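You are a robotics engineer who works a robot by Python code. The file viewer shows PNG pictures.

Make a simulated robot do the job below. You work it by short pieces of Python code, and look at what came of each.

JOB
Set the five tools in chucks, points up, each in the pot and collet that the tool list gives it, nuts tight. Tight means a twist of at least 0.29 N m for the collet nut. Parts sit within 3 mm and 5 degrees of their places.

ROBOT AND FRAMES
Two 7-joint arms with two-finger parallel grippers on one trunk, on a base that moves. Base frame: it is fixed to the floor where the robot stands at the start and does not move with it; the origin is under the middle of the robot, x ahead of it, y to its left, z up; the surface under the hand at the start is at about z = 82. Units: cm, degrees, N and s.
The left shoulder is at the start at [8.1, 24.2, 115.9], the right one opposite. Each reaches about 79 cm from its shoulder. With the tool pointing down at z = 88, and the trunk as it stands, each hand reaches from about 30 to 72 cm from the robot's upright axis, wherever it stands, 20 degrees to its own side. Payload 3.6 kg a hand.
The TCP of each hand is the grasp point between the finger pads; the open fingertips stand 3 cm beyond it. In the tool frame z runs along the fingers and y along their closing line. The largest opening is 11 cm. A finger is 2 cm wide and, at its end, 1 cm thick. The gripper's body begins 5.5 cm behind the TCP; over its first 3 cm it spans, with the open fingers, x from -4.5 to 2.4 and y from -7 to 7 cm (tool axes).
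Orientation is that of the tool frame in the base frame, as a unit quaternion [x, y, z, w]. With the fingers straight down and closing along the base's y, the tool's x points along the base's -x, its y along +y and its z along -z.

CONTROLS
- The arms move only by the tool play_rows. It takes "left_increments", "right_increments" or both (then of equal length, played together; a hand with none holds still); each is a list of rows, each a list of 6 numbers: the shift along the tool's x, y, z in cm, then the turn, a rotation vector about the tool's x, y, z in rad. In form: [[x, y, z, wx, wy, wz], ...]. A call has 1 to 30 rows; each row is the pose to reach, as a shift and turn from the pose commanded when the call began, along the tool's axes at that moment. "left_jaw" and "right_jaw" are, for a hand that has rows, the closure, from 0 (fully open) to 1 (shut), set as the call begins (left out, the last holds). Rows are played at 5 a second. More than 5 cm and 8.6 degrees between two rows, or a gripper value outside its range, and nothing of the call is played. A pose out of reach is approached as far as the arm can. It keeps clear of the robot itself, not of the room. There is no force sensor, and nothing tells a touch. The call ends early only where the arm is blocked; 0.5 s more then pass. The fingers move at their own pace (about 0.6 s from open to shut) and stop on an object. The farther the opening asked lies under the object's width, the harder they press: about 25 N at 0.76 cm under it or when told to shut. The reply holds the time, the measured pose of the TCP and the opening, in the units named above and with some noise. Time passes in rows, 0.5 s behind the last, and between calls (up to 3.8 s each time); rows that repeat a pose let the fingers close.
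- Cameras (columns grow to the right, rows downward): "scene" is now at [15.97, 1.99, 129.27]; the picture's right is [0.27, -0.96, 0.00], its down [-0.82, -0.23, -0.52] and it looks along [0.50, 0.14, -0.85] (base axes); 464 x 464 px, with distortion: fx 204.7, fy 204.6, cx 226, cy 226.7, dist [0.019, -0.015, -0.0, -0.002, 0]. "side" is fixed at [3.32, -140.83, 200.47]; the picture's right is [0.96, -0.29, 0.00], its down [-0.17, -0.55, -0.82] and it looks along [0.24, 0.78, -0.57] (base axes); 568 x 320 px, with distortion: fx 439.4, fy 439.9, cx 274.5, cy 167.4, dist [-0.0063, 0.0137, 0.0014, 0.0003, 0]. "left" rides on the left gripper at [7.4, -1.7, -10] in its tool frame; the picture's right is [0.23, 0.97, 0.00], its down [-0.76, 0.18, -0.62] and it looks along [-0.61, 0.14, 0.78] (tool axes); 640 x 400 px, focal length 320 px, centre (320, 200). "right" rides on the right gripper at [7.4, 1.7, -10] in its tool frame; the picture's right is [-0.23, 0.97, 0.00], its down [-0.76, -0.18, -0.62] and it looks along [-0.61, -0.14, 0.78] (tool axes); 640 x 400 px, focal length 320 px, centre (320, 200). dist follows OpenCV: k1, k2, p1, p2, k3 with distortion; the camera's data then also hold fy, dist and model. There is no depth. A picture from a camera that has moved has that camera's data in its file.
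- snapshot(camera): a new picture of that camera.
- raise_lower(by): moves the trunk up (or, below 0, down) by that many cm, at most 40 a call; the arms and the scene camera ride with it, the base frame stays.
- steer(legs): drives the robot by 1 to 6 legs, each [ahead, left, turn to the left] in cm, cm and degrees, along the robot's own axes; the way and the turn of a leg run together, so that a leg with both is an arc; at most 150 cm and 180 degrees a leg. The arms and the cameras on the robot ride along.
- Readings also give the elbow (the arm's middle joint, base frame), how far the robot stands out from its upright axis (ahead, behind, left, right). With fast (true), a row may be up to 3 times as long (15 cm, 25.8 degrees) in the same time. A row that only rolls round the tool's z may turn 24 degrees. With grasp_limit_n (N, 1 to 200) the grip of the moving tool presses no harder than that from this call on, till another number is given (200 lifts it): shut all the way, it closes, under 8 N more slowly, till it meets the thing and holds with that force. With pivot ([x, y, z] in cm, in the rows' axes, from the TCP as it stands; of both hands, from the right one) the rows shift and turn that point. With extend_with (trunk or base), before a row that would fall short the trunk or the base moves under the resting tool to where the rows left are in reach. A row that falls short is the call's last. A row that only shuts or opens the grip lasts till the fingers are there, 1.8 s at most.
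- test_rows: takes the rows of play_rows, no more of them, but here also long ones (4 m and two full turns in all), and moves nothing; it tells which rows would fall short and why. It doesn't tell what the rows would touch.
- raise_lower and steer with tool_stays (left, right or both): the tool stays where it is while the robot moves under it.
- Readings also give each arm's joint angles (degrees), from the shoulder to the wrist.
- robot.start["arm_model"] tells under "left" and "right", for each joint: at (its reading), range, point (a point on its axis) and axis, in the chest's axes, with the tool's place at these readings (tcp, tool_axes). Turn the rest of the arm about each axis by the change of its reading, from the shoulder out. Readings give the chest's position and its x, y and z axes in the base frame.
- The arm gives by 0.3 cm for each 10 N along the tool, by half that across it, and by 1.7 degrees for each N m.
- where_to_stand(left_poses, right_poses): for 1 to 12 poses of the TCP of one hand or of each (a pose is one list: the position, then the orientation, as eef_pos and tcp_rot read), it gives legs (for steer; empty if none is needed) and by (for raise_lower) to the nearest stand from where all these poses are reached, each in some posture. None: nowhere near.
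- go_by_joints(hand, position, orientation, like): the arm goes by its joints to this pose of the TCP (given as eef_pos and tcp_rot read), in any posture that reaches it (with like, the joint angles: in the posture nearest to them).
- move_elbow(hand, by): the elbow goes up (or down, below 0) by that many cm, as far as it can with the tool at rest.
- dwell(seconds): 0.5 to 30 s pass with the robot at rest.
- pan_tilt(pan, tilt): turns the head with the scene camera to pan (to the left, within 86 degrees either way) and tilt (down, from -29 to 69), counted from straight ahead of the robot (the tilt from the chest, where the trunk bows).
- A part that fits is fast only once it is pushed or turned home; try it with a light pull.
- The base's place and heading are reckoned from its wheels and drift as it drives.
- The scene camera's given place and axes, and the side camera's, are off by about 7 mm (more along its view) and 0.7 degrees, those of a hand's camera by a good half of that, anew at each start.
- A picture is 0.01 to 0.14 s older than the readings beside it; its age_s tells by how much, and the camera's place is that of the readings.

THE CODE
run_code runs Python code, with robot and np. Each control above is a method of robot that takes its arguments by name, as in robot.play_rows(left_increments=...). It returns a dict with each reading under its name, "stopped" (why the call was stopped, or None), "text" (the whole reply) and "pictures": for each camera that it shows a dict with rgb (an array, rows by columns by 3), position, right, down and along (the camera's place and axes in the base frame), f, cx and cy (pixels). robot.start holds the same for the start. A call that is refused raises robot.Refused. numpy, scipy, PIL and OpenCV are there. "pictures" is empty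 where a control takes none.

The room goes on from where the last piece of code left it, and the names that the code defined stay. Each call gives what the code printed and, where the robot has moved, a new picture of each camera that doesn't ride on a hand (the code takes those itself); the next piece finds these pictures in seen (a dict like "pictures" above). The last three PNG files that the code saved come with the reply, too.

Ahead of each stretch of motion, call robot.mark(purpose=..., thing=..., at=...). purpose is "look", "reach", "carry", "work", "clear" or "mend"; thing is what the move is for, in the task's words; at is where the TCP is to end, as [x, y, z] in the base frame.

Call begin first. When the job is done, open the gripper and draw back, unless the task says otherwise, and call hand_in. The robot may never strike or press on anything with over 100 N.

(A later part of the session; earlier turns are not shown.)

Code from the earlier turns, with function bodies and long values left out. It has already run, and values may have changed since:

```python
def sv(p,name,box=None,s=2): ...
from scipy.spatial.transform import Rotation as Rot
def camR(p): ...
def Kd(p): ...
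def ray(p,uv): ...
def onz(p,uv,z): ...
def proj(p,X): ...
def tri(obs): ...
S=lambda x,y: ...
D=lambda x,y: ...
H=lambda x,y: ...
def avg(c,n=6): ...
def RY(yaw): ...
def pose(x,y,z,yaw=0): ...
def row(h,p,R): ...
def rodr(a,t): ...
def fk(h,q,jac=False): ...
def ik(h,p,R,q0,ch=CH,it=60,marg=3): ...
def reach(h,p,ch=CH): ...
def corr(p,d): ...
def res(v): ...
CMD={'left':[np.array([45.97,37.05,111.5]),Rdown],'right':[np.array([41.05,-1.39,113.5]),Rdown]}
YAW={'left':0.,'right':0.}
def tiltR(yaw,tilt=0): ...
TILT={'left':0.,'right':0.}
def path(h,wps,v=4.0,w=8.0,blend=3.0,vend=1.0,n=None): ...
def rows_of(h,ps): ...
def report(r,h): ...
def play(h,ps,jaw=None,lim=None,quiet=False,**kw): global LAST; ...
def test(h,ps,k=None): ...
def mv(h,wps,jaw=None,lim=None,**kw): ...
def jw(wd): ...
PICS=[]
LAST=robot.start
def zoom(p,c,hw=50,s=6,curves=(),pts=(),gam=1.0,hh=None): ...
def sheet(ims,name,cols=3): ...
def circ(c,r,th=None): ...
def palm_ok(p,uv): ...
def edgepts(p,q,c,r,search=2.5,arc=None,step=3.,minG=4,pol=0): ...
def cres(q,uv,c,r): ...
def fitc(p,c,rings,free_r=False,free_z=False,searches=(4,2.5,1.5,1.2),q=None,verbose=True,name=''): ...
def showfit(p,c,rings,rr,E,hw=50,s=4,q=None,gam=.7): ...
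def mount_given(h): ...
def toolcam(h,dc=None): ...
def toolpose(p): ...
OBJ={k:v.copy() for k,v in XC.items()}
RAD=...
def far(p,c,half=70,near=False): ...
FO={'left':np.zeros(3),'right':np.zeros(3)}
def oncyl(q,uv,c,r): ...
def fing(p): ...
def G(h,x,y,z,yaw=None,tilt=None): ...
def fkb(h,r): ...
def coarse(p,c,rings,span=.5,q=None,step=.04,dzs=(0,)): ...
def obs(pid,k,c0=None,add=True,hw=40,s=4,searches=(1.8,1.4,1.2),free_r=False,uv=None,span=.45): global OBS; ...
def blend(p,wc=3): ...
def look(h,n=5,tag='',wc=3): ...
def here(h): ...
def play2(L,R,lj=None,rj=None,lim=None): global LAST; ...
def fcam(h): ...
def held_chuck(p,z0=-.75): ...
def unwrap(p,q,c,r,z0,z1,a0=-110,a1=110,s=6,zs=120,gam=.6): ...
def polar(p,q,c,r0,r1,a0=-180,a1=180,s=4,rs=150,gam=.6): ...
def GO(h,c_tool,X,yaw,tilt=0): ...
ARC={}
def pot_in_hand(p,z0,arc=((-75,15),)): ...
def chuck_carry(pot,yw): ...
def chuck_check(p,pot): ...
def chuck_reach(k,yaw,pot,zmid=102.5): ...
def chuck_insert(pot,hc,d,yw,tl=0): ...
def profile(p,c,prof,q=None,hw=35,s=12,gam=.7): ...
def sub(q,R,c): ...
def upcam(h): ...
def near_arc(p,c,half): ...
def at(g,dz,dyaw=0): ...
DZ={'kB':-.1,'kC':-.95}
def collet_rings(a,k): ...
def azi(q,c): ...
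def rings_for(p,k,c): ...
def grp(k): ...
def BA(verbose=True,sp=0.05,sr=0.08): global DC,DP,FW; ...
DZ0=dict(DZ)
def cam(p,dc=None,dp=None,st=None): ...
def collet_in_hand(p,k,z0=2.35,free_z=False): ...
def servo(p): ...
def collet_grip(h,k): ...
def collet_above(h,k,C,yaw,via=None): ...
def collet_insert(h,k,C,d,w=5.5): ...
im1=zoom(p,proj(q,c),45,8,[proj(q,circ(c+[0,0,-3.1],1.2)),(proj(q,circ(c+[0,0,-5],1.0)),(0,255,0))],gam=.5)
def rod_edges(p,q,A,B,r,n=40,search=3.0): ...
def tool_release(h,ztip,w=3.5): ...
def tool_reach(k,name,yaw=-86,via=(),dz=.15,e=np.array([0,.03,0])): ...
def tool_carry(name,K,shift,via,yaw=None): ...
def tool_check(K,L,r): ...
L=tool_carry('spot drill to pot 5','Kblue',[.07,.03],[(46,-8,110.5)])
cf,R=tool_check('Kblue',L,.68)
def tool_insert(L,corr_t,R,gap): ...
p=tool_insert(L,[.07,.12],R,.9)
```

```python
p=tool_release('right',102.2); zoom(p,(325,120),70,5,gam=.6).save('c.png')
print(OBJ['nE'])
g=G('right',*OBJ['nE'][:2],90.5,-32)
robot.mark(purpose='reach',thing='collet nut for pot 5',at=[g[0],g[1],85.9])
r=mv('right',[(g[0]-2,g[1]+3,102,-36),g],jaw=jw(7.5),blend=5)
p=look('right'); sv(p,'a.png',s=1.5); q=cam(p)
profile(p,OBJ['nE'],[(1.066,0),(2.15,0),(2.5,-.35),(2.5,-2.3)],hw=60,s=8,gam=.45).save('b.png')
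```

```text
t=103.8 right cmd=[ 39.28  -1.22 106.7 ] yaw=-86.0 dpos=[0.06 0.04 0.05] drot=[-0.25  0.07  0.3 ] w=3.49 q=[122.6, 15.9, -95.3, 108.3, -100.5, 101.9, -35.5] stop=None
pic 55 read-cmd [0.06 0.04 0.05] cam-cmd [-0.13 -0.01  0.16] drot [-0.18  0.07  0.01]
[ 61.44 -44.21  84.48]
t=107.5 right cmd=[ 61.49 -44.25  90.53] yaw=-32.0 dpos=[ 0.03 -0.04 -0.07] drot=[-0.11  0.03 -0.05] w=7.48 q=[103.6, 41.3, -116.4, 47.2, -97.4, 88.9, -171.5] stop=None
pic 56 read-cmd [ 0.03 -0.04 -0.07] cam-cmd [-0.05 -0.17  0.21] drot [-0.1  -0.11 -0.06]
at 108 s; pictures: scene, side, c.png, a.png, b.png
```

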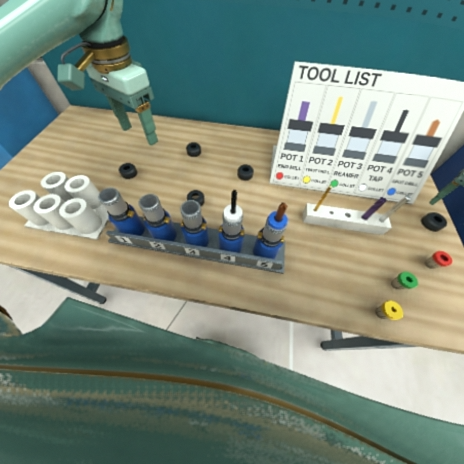

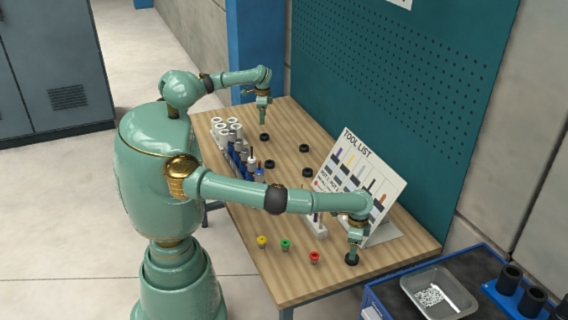

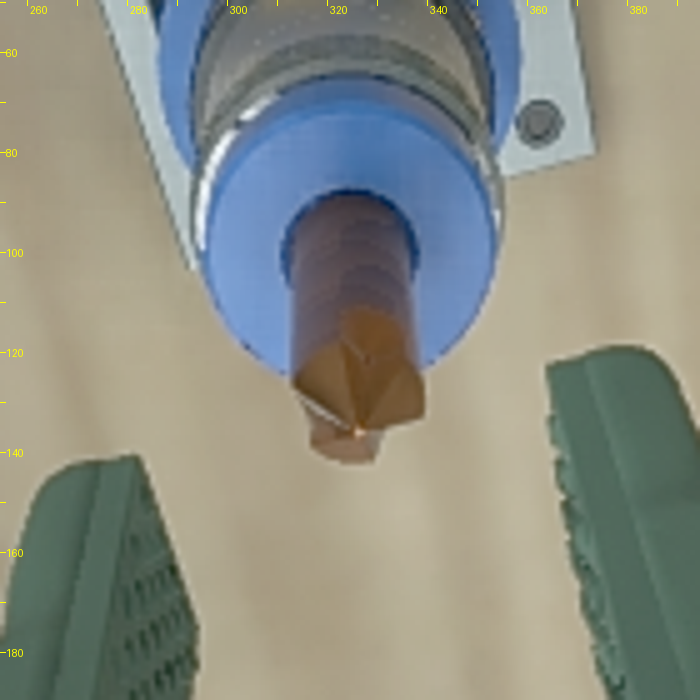

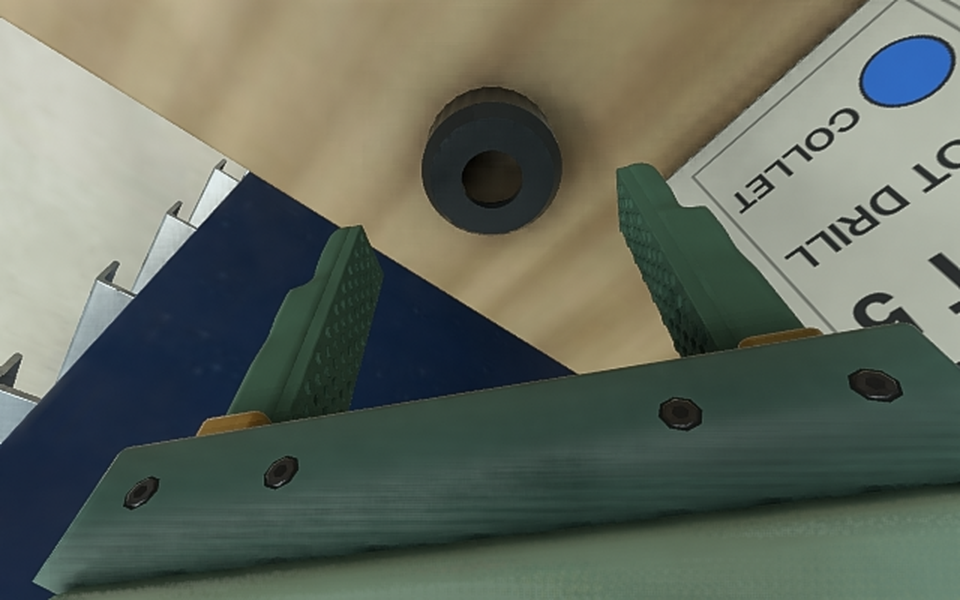

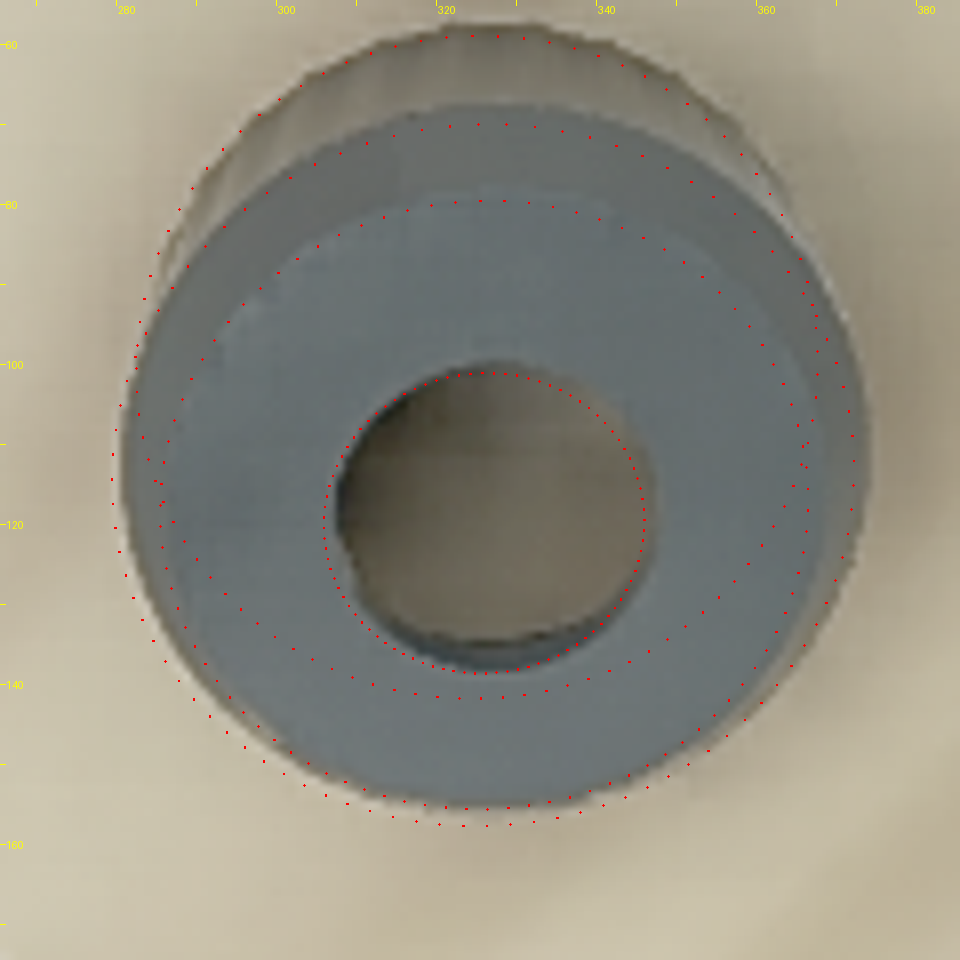

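```python
RAD.update(nT=2.18,nS=2.5,nU=2.5); DZ.update(nS=-.55,nU=-2.3); DZ0.update(nS=-.55,nU=-2.3)
def nut_rings(a):
    N=lambda h:[(a-h,a+h)]
    nm=['nh','nS','nU']
    return nm,[(RAD[n],DZ.get(n,0),ar) for n,ar in zip(nm,[N(60),[(a-115,a+115)],N(55)])]
_rf2=rings_for
def rings_for(p,k,c):
    if (k[0]=='n' and len(k)==2) or k[0]=='N':
        nm,rg=nut_rings(azi(cam(p),c))
        if (p['id'],k) in ARC: rg=[(g[0],g[1],a) for g,a in zip(rg,ARC[p['id'],k])]
        return nm,rg
    return _rf2(p,k,c)
ims=[obs(i,k,hw=60,s=4,span=.25,free_r=True)[1] for i,k in[(56,'nE'),(36,'nC'),(36,'nA'),(17,'nA'),(10,'nC'),(34,'nC')]]
sheet(ims,'a.png')
sd,dp=BA()
print(OBJ['nE'],fing(PICS[56])[0])
```

```text
nE pic 56 c [61.493, -44.139, 84.477] r [1.109, 2.547, 2.553] n [40, 77, 36] med 0.11
nC pic 36 c [50.068, 20.996, 84.477] r [1.103, 2.533, 2.569] n [41, 67, 37] med 0.08
nA pic 36 c [54.405, 45.292, 84.477] r [1.092, 2.543, 2.568] n [40, 64, 37] med 0.09
nA pic 17 c [54.414, 45.342, 84.477] r [1.099, 2.54, 2.616] n [40, 63, 37] med 0.1
nC pic 10 c [50.091, 21.14, 84.477] r [1.117, 2.545, 2.617] n [39, 71, 37] med 0.12
nC pic 34 c [50.042, 21.034, 84.477] r [1.087, 2.535, 2.632] n [36, 71, 37] med 0.1
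cost 964.5 n 5688 fing rms 0.22
left dc [ 0.18 -0.03 -0.07 -0.09  0.32  0.14] +- [0.03 0.06 0.07 0.04 0.04 0.04] fo [-0.01 -0.03 -0.03] +- [0.04 0.03 0.08] cam in finger frame [  7.51  -1.5  -10.  ]
right dc [-0.39  0.12  0.23  0.07  0.21  0.44] +- [0.04 0.07 0.08 0.08 0.08 0.05] fo [ 0.05 -0.01  0.02] +- [0.04 0.04 0.08] cam in finger frame [ 7.21  1.27 -9.92]
fw [0.95 3.   0.08] {'ci': (1.623, 0), 'co': (1.896, 0), 'kB': (1.787, -0.12), 'kC': (1.788, -0.99), 'kDblue': (0.82, 0), 'kDgreen': (0.701, 0), 'kDred': (0.899, 0), 'kDwhite': (0.558, 0), 'kDyellow': (0.555, 0), 'kEblue': (0.715, -0.14), 'kEgreen': (0.705, -0.21), 'kEred': (0.835, -0.13), 'kEwhite': (0.505, -0.08), 'kEyellow': (0.491, -0.18), 'nS': (2.537, -0.49), 'nU': (2.5, -2.43), 'nh': (1.069, 0), 'pi': (1.729, 0), 'po': (2.886, 0)}
{'block': 85.55, 'cardBL': 82.37, 'chuckpot': 96.76, 'chuckrack': 96.8, 'collet': 86.19, 'colletpot': 97.83, 'drill': 94.82, 'mill': 93.01, 'nut': 84.47, 'plate': 83.05, 'pot': 90.24, 'reamer': 94.72, 'spot': 92.45, 'tap': 93.64}
worst [(27.1, 2, 'c5', 'co'), (20.0, 2, 'c4', 'co'), (16.7, 4, 'c1', 'co'), (15.0, 16, 'C5', 'co'), (13.9, 32, 'C1', 'ci')]
dp max [0.06 0.06 0.07 0.13 0.06 0.06] {}
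[ 61.44 -44.17  84.47] [ 61.42 -44.3   90.55]
at 108 s; pictures: a.png
```

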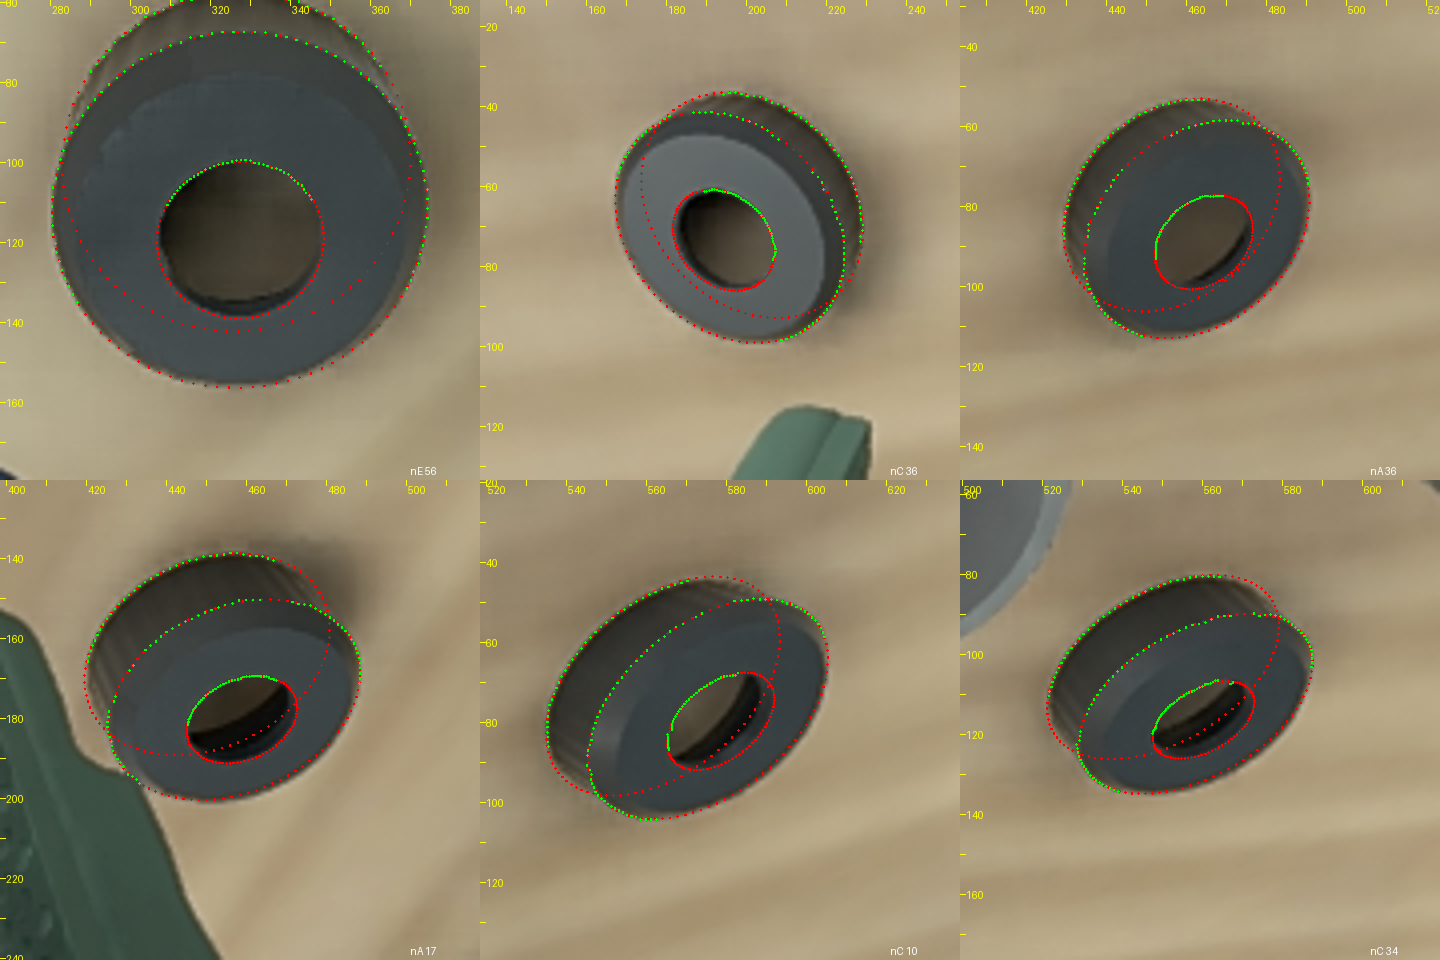

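```python
def nut_in_hand(p,z0=1.25,free_z=False,span=.35,arcs=None,q=None):
    h=p['cam']; q=fcam(h); a=azi(q,[0,0,0]); N=lambda w:[(a-w,a+w)]
    rg=[(RAD['nh'],0,N(60)),(RAD['nS'],-DZ['nS'],N(60)),(RAD['nU'],-DZ['nU'],N(50)),(RAD['nT'],0,[(a+130,a+230)])]
    c=coarse(p,[0,0,z0],rg,span,q=q); c,rr,E=fitc(p,c,rg,free_z=free_z,q=q,searches=(1.6,1.3,1.1),name='nut in fingers')
    return c,showfit(p,c,rg,rr,E,75,5,q=q,gam=.5)
def nut_grip(h,k,yaw,dz=1.25):
    p=PICS[-1]; e=servo(p); X=OBJ[k]+[0,0,dz]-e
    mv(h,[tuple(X)+(yaw,)],v=2.5)
    p=look(h); c,im=nut_in_hand(p,dz); im.save('c.png'); assert np.abs(c[:2]).max()<.3
    g=here(h); g[:2]+=CMD[h][1].apply([c[0],c[1],0])[:2]*.9; play(h,[g,g],jaw=1.0)
nut_grip('right','nE',-37)
g=here('right')
for yw in(45,40,35):
    t=G('right',*OBJ['Kblue'][:2],106.8,yw); wps=[(g[0],g[1],g[2]+9,-37),(56,-36,104,-25),(42,-7,108.5,yw-8),t]
    tt=test('right',path('right',wps+[(t[0],t[1],100)],blend=4)); print(yw,tt[:200])
    if 'every row' in tt: break
robot.mark(purpose='carry',thing='collet nut to pot 5',at=[t[0],t[1],100.3])
r=mv('right',wps,blend=4)
p=look('right'); sv(p,'a.png',s=1.5); hc,im=nut_in_hand(p); im.save('b.png')
```

```text
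t=109.1 right cmd=[ 61.51 -44.13  85.69] yaw=-37.0 dpos=[0.12 0.02 0.19] drot=[ 0.14 -0.29  0.17] w=7.48 q=[96.9, 39.1, -114.3, 42.7, -95.7, 83.8, -166.5] stop=None
pic 57 read-cmd [0.12 0.02 0.19] cam-cmd [-0.05 -0.09  0.2 ] drot [-0.01 -0.26  0.11]
nut in fingers pic 57 c [0.051, -0.107, 1.25] r [1.069, 2.537, 2.5, 2.18] n [37, 38, 34, 34] med 0.24
t=110.1 right cmd=[ 61.41 -44.18  85.69] yaw=-37.0 dpos=[0.19 0.07 0.2 ] drot=[ 0.07 -0.15  0.28] w=5.03 q=[96.9, 39.1, -114.4, 42.7, -95.8, 83.9, -166.5] stop=None
45 every row is in reach
t=114.1 right cmd=[ 39.21  -1.18 106.82] yaw=45.0 dpos=[-0.01  0.02  0.12] drot=[0.11 0.04 0.03] w=5.03 q=[127.7, 15.3, -99.6, 108.2, -94.1, 96.3, -165.7] stop=None
pic 58 read-cmd [-0.01  0.02  0.12] cam-cmd [-0.07  0.07  0.25] drot [ 0.13 -0.02 -0.03]
nut in fingers pic 58 c [0.097, 0.008, 1.25] r [1.069, 2.537, 2.5, 2.18] n [23, 40, 30, 34] med 0.24
at 114 s; pictures: scene, side, c.png, a.png, b.png
```

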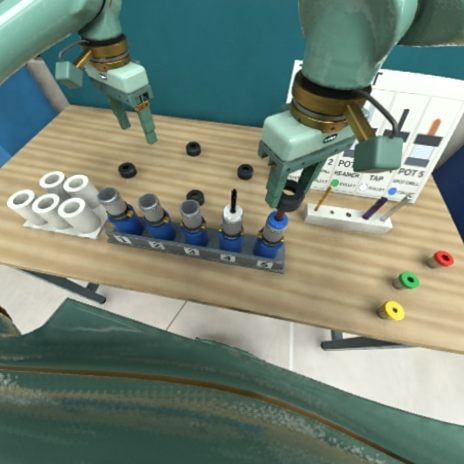

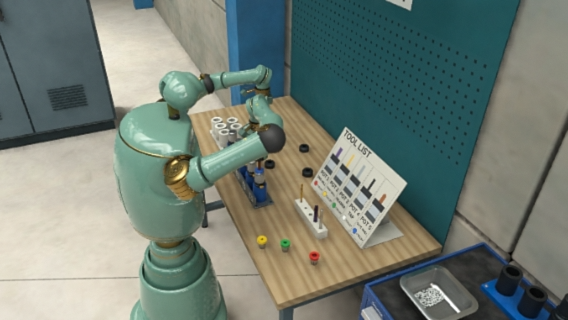

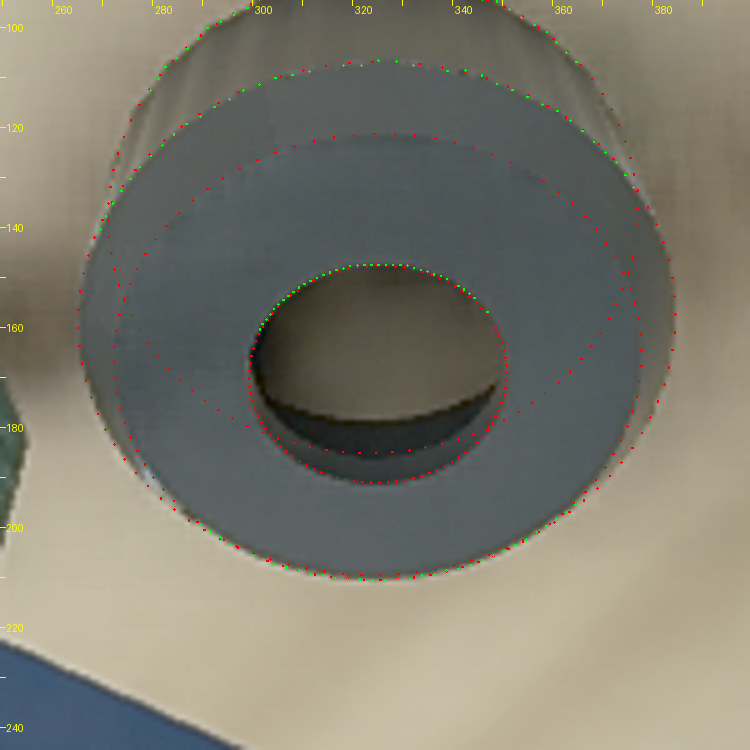

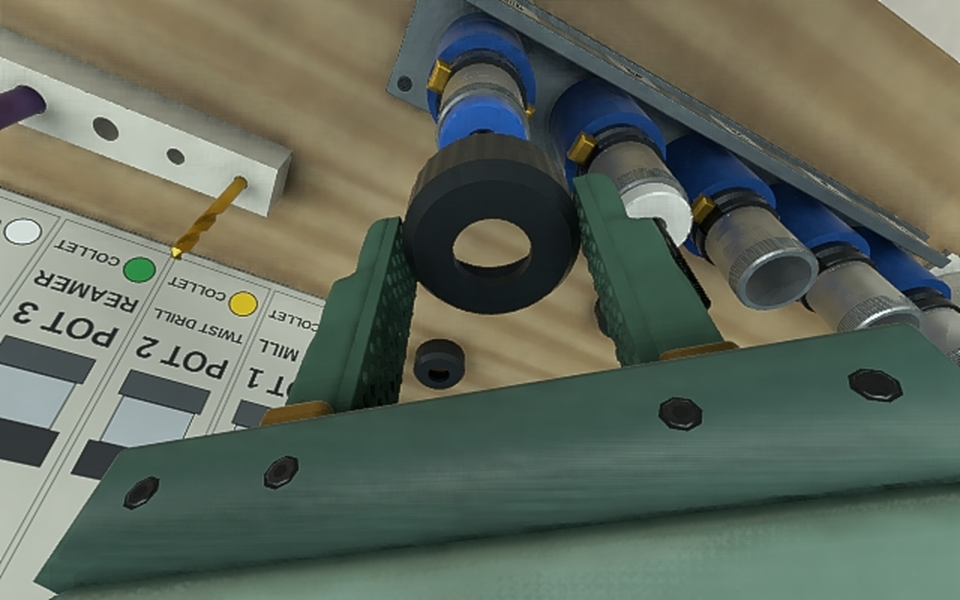

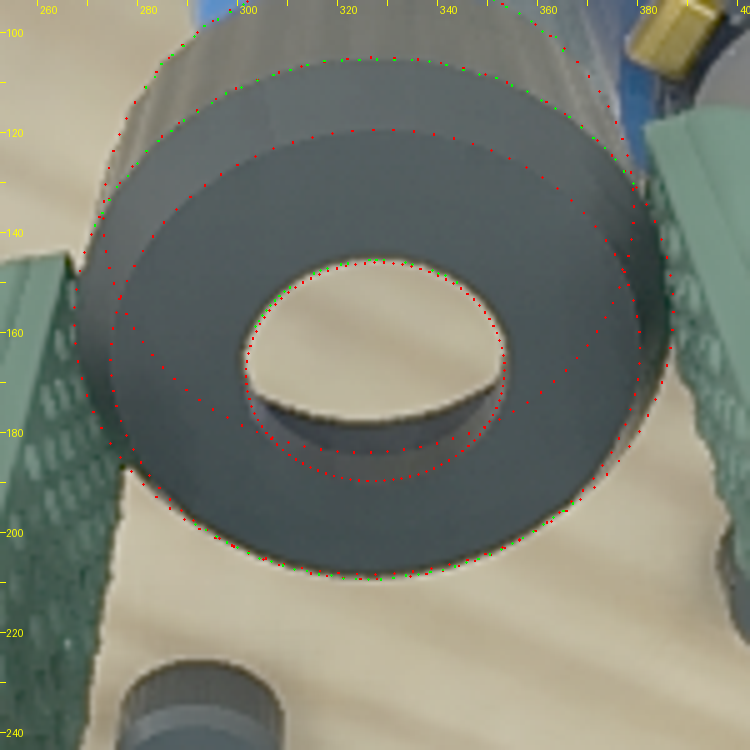

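```python
p=PICS[58]; hc,im=nut_in_hand(p,1.3,free_z=True)
a=azi(cam(p),OBJ['C5'])
ARC[58,'p5']=[[(a-45,a+15),(a+15,a+16)],[(0,0.1)]]
c1,r1,E=fitc(p,coarse(p,OBJ['p5'],[(RAD['po'],0,[(a-5,a+70)])],.3),[(RAD['po'],0,[(a-25,a+75)])],searches=(1.6,1.2),name='pot')
rg=[(RAD['kC'],DZ['kC'],[(a-70,a+70)]),(RAD['kDblue'],0,[(a-40,a+40)])]
c2,r2,E2=fitc(p,coarse(p,OBJ['Kblue'],rg,.3),rg,searches=(1.6,1.2),name='collet')
zoom(p,(322,70),50,8,[(e,(0,255,0)) for e in E+E2]+[proj(cam(p),circ(c2+[0,0,-1.15],2.0))],gam=.7,hh=45).save('a.png')
t,R=fing(p); print('nut',t+R@hc,OBJ['Kblue'],OBJ['C5'],OBJ['p5'])
```

```text
nut in fingers pic 58 c [0.084, 0.006, 1.276] r [1.069, 2.537, 2.5, 2.18] n [23, 40, 30, 34] med 0.18
pot pic 58 c [39.188, -1.317, 90.243] r [2.886] n [25] med 0.09
collet pic 58 c [39.192, -1.375, 97.833] r [1.788, 0.82] n [30, 27] med 0.15
nut [ 39.1   -1.25 105.6 ] [39.18 -1.22 97.83] [39.19 -1.25 96.76] [39.17 -1.21 90.24]
at 114 s; pictures: a.png
```

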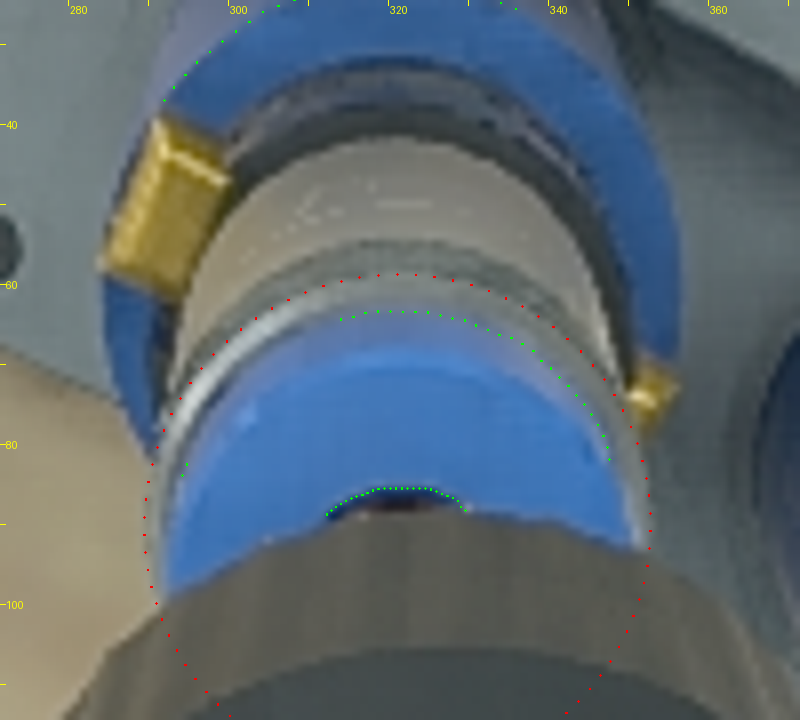

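```python
g=here('right'); g[:2]+=[.09,-.10]
r=play('right',[at(g,dz) for dz in(-.7,-2,-3.3,-4.4,-5.2,-5.8,-6.3,-6.7)])
def nut_state(h,z0,tag=''):
    p=look(h,wc=0,tag=tag); hc,im=nut_in_hand(p,z0,free_z=True); t,R=fing(p); print('nut top',t+R@hc,'w',LAST[h+'_width']); return p,hc
p,hc=nut_state('right',1.28); zoom(p,(325,130),90,5,gam=.6).save('a.png')
```

```text
t=116.1 right cmd=[ 39.3   -1.28 100.12] yaw=45.0 dpos=[0.   0.02 0.09] drot=[0.27 0.24 0.03] w=5.03 q=[120.7, 14.9, -104.2, 111.1, -100.1, 89.3, -159.7] stop=None
pic 59 read-cmd [0.   0.02 0.09] cam-cmd [-0.12 -0.01  0.25] drot [ 0.21  0.21 -0.17]
nut in fingers pic 59 c [0.08, 0.004, 1.289] r [1.069, 2.537, 2.5, 2.18] n [40, 40, 28, 21] med 0.17
nut top [39.14 -1.36 98.98] w 5.03
at 116 s; pictures: scene, side, a.png
```

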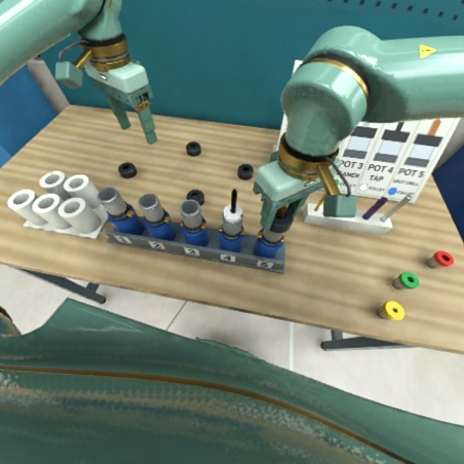

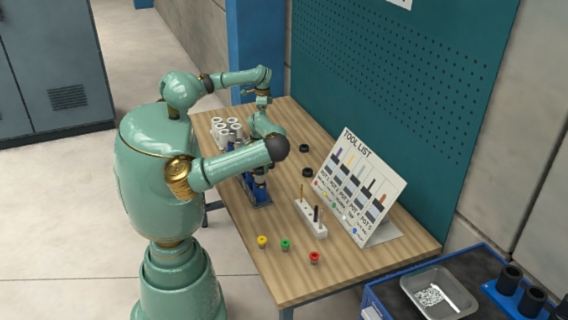

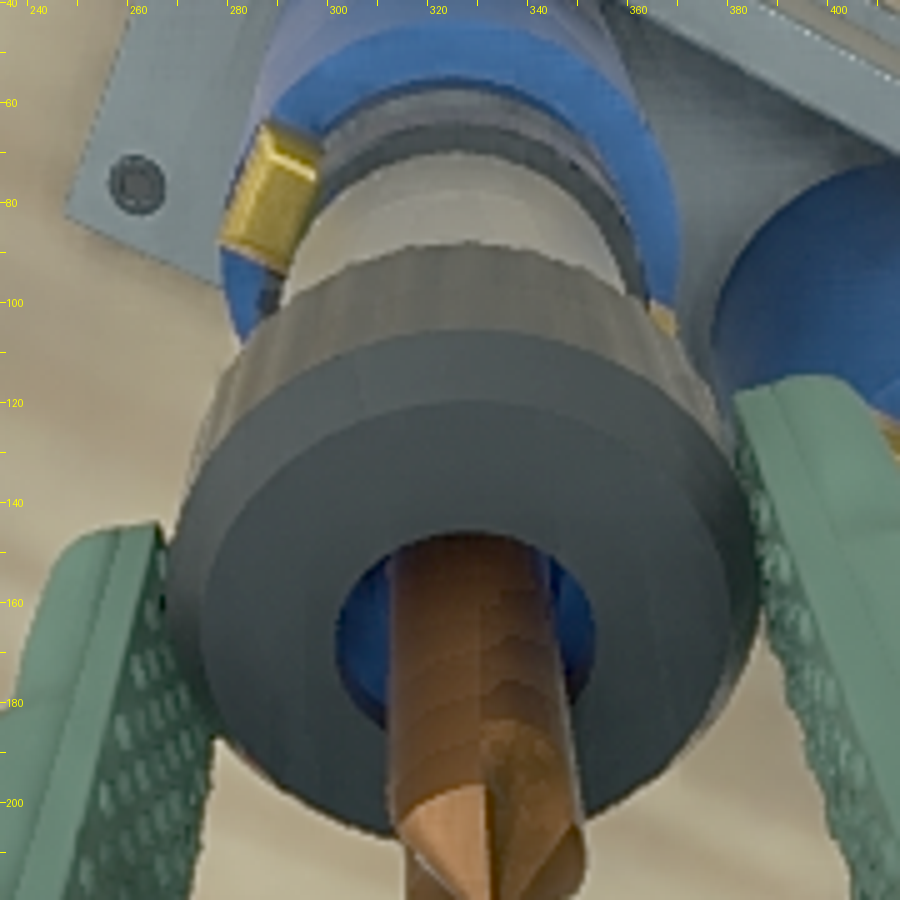

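```python
g=here('right')
r=play('right',[at(g,dz) for dz in(-.25,-.5)])
p,hc=nut_state('right',1.28); sheet([zoom(PICS[59],(325,150),70,5,gam=.6,hh=110),zoom(p,(325,150),70,5,gam=.6,hh=110)],'a.png')
```

```text
t=116.7 right cmd=[39.3  -1.28 99.62] yaw=45.0 dpos=[0.1  0.01 0.43] drot=[ 0.    0.   -0.08] w=5.03 q=[120.4, 14.7, -104.4, 111.2, -100.4, 89.1, -159.4] stop=None
pic 60 read-cmd [0.1  0.01 0.43] cam-cmd [-0.07  0.11  0.53] drot [ 0.15 -0.06 -0.05]
nut in fingers pic 60 c [0.086, 0.003, 1.282] r [1.069, 2.537, 2.5, 2.18] n [37, 40, 31, 22] med 0.21
nut top [39.22 -1.31 98.8 ] w 5.03
at 117 s; pictures: scene, side, a.png
```

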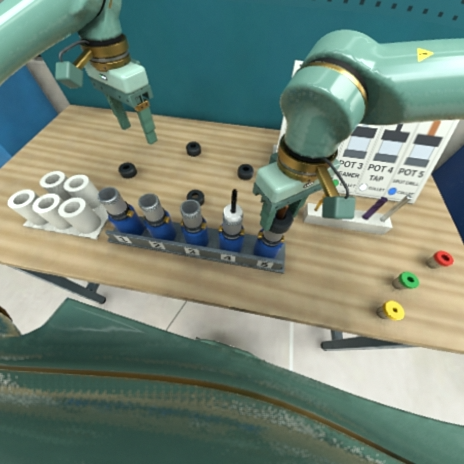

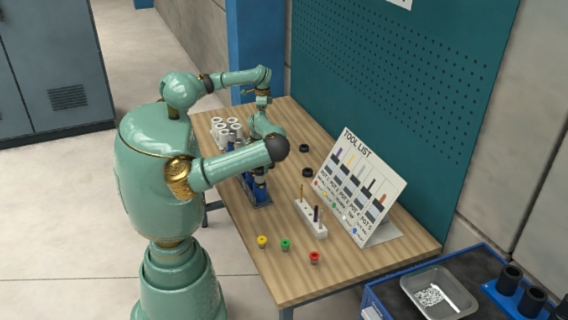

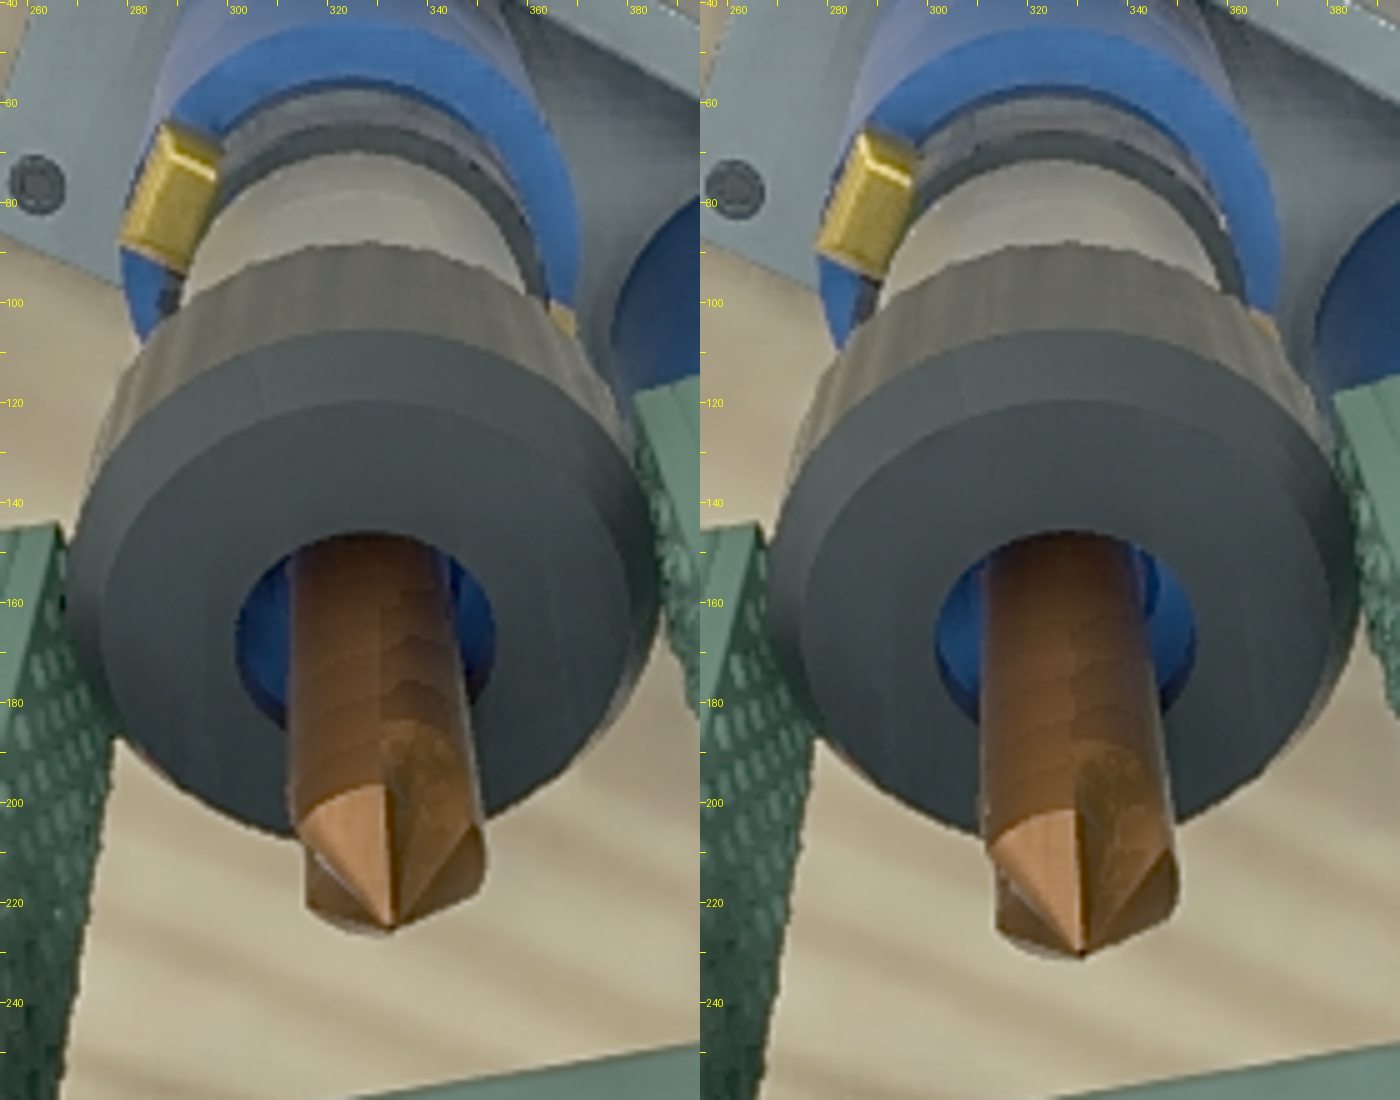

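```python
AX={}
def set_axis(h,hc):
    v=np.r_[hc[:2]+FO[h][:2],0]; AX[h]=(CMD[h][0]+CMD[h][1].apply(v),v)
def turn_rows(h,yaw1,z1=None,step=20,ease=True):
    y0=YAW[h]; z0=CMD[h][0][2]; z1=z0 if z1 is None else z1; X,v=AX[h]
    n=max(1,int(np.ceil(abs(yaw1-y0)/step+(1 if ease else 0)))); st=np.ones(n)
    if ease and n>2: st[0]=.5; st[-1]=.5
    u=np.cumsum(st)/st.sum(); out=[]
    for s in u:
        y=y0+(yaw1-y0)*s; o=X-RY(y).apply(v); out.append(np.array([o[0],o[1],z0+(z1-z0)*s,y,0]))
    return out
set_axis('right',hc); print(AX)
print(test('right',turn_rows('right',-275)))
robot.mark(purpose='work',thing='collet nut of pot 5',at=list(CMD['right'][0]))
r=play('right',turn_rows('right',-115,99.57))
p,hc=nut_state('right',1.28); sheet([zoom(PICS[60],(325,150),70,5,gam=.6,hh=110),zoom(p,(325,150),70,5,gam=.6,hh=110)],'a.png')
```

```text
{'right': (array([39.21, -1.38, 99.62]), array([ 0.14, -0.  ,  0.  ]))}
right hand would fall short: row 10, 11, 12, 13, 14, 15, 16, 17 (row 10: joint 7 at its end (1 is at the shoulder); short by 0.2 cm and 155.0 degrees; another posture of the arm reaches the last pose; with extend_with the robot looks for a place from which the rows are in reach)
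t=119.1 right cmd=[39.15 -1.5  99.57] yaw=-115.0 dpos=[0.05 0.23 0.4 ] drot=[ 0.06 -0.1   0.09] w=5.03 q=[111.8, 16.5, -95.7, 111.8, -111.6, 100.6, -1.9] stop=None
pic 61 read-cmd [0.05 0.23 0.4 ] cam-cmd [-0.12  0.1   0.42] drot [ 0.12 -0.17 -0.09]
nut in fingers pic 61 c [0.082, 0.01, 1.272] r [1.069, 2.537, 2.5, 2.18] n [26, 36, 30, 17] med 0.27
nut top [39.18 -1.21 98.69] w 5.03
at 119 s; pictures: scene, side, a.png
```

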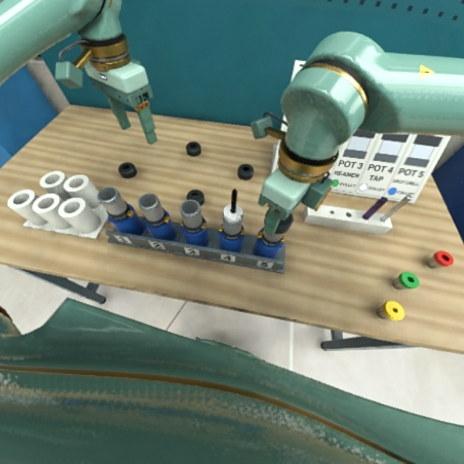

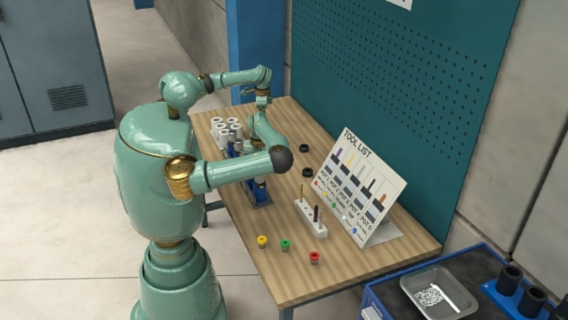

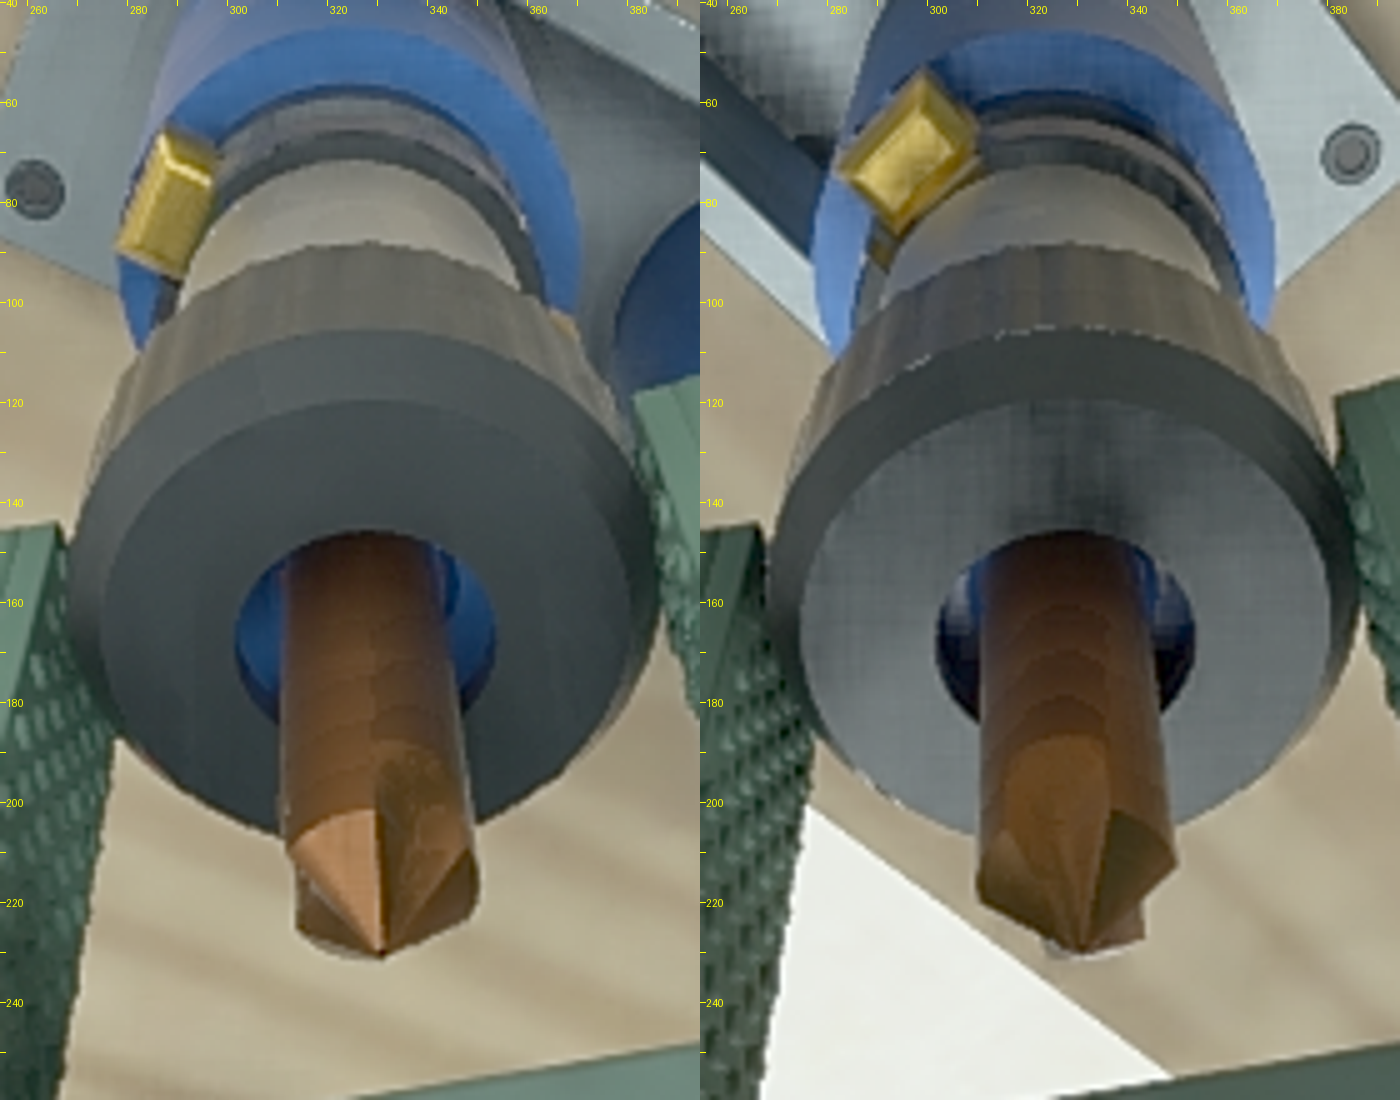

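```python
def rows_of(h,ps):
    out=[]
    for q in ps:
        r=row(h,q[:3],tiltR(q[3],q[4]))
        if abs(q[4])<1e-9 and abs(TILT[h])<1e-9: r[3:]=[0.,0.,float(-np.radians(q[3]-YAW[h]))]
        out.append(r)
    return out
AX['right']=(np.array([39.19,-1.27,0]),AX['right'][1])
ps=turn_rows('right',-280,99.52); print(test('right',ps))
r=play('right',ps)
p,hc=nut_state('right',1.28); sheet([zoom(PICS[60],(325,150),70,5,gam=.6,hh=110),zoom(p,(325,150),70,5,gam=.6,hh=110)],'a.png')
print(test('right',turn_rows('right',45)))
```

```text
every row is in reach
t=121.4 right cmd=[39.21 -1.14 99.52] yaw=-280.0 dpos=[-0.12  0.03  0.48] drot=[-0.32  0.03  0.18] w=5.03 q=[93.9, 14.8, -78.1, 110.9, -137.2, 127.7, 149.6] stop=None
pic 62 read-cmd [-0.12  0.03  0.48] cam-cmd [-0.07 -0.05  0.51] drot [-0.29  0.07  0.02]
nut in fingers pic 62 c [0.065, 0.003, 1.339] r [1.069, 2.537, 2.5, 2.18] n [37, 40, 32, 13] med 0.21
nut top [39.1  -1.27 98.65] w 5.03
every row is in reach
at 121 s; pictures: scene, side, a.png
```

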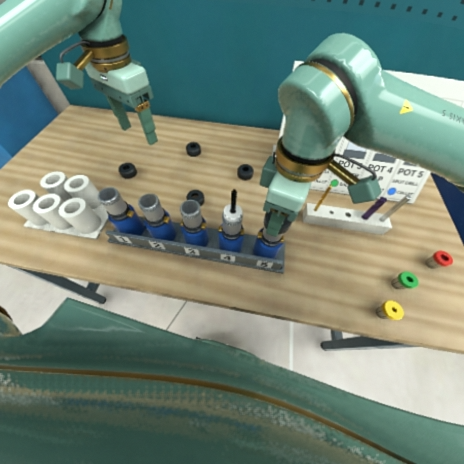

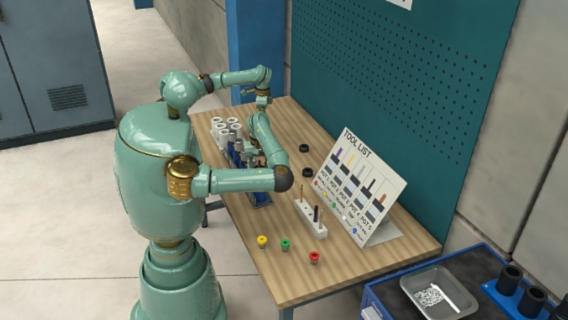

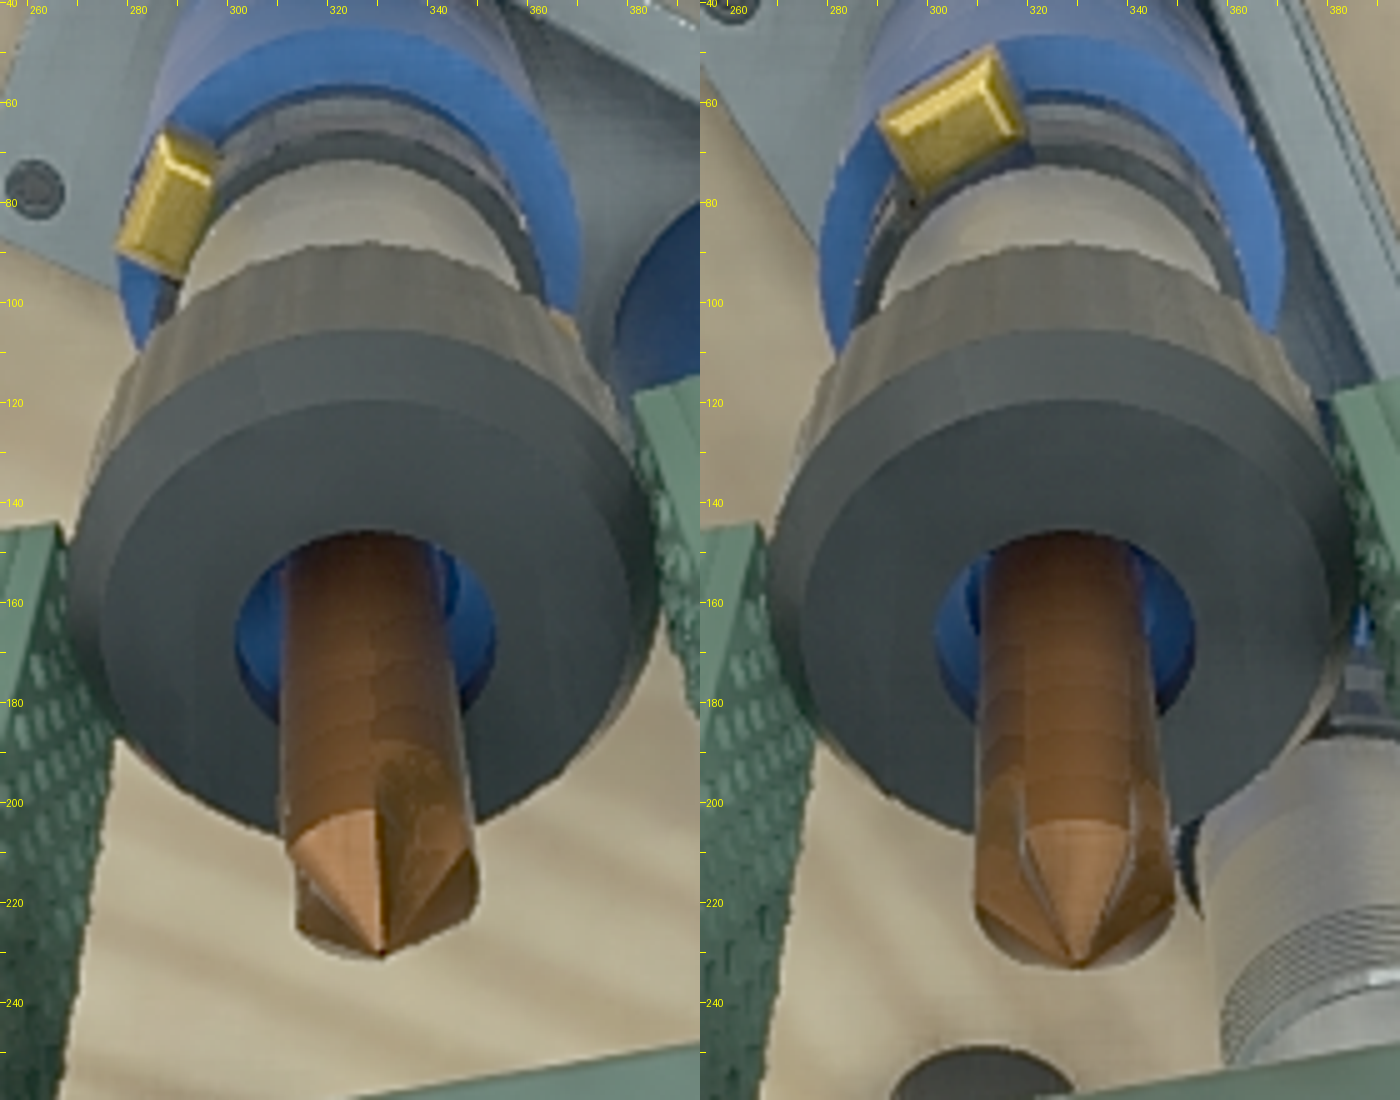

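```python
def lag(h,p=None):
    """mean of the two yaw readings minus the command, deg (positive: the hand stays behind on a clockwise turn)"""
    R=Rot.from_quat(LAST[h+'_tcp_rot']); e=(R*CMD[h][1].inv()).as_rotvec(degrees=True)[2]
    return e if p is None else (e+p['drot'][2])/2
def wind_back(h,yaw,z,axis,w=6.4):
    g=here(h); AX[h]=(np.r_[axis,0],np.r_[FO[h][:2],0])
    g1=g.copy(); g1[2]=(g[2]+z)/2
    ps=turn_rows(h,yaw,z,step=23)
    for q in ps: q[2]=z
    t=test(h,[g]+ps); assert 'every row' in t,t
    play(h,[g]+ps,jaw=jw(w))
def stroke(h,yaw,dz,lim,close=True,step=20):
    g=here(h); ps=([g] if close else [])+turn_rows(h,yaw,g[2]+dz,step=step)
    t=test(h,ps); assert 'every row' in t,t
    play(h,ps,jaw=1.0,lim=lim)
    p,hc=nut_state(h,1.28); print('lag',round(lag(h,p),2)); return p,hc
wind_back('right',45,99.85,[39.19,-1.26])
p,hc=nut_state('right',1.28); im0=zoom(p,(325,150),70,4,gam=.6,hh=110)
p,hc=stroke('right',-115,-.12,16); im1=zoom(p,(325,150),70,4,gam=.6,hh=110); ims=[im0,im1]
if lag('right',p)<.6:
    p,hc=stroke('right',-280,-.07,16,close=False); ims.append(zoom(p,(325,150),70,4,gam=.6,hh=110))
sheet(ims,'a.png')
```

```text
Traceback (most recent call last):
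  File "code61", line 18, in <module>
    wind_back('right',45,99.85,[39.19,-1.26])
    ~~~~~~~~~^^^^^^^^^^^^^^^^^^^^^^^^^^^^^^^^
  File "code61", line 12, in wind_back
    play(h,[g]+ps,jaw=jw(w))
    ~~~~^^^^^^^^^^^^^^^^^^^^
  File "code9", line 44, in play
    r=robot.play_rows(**a,**kw); LAST=r
Refused: row 2 steps farther than a row can; nothing moved
at 121 s; pictures: scene, side
```

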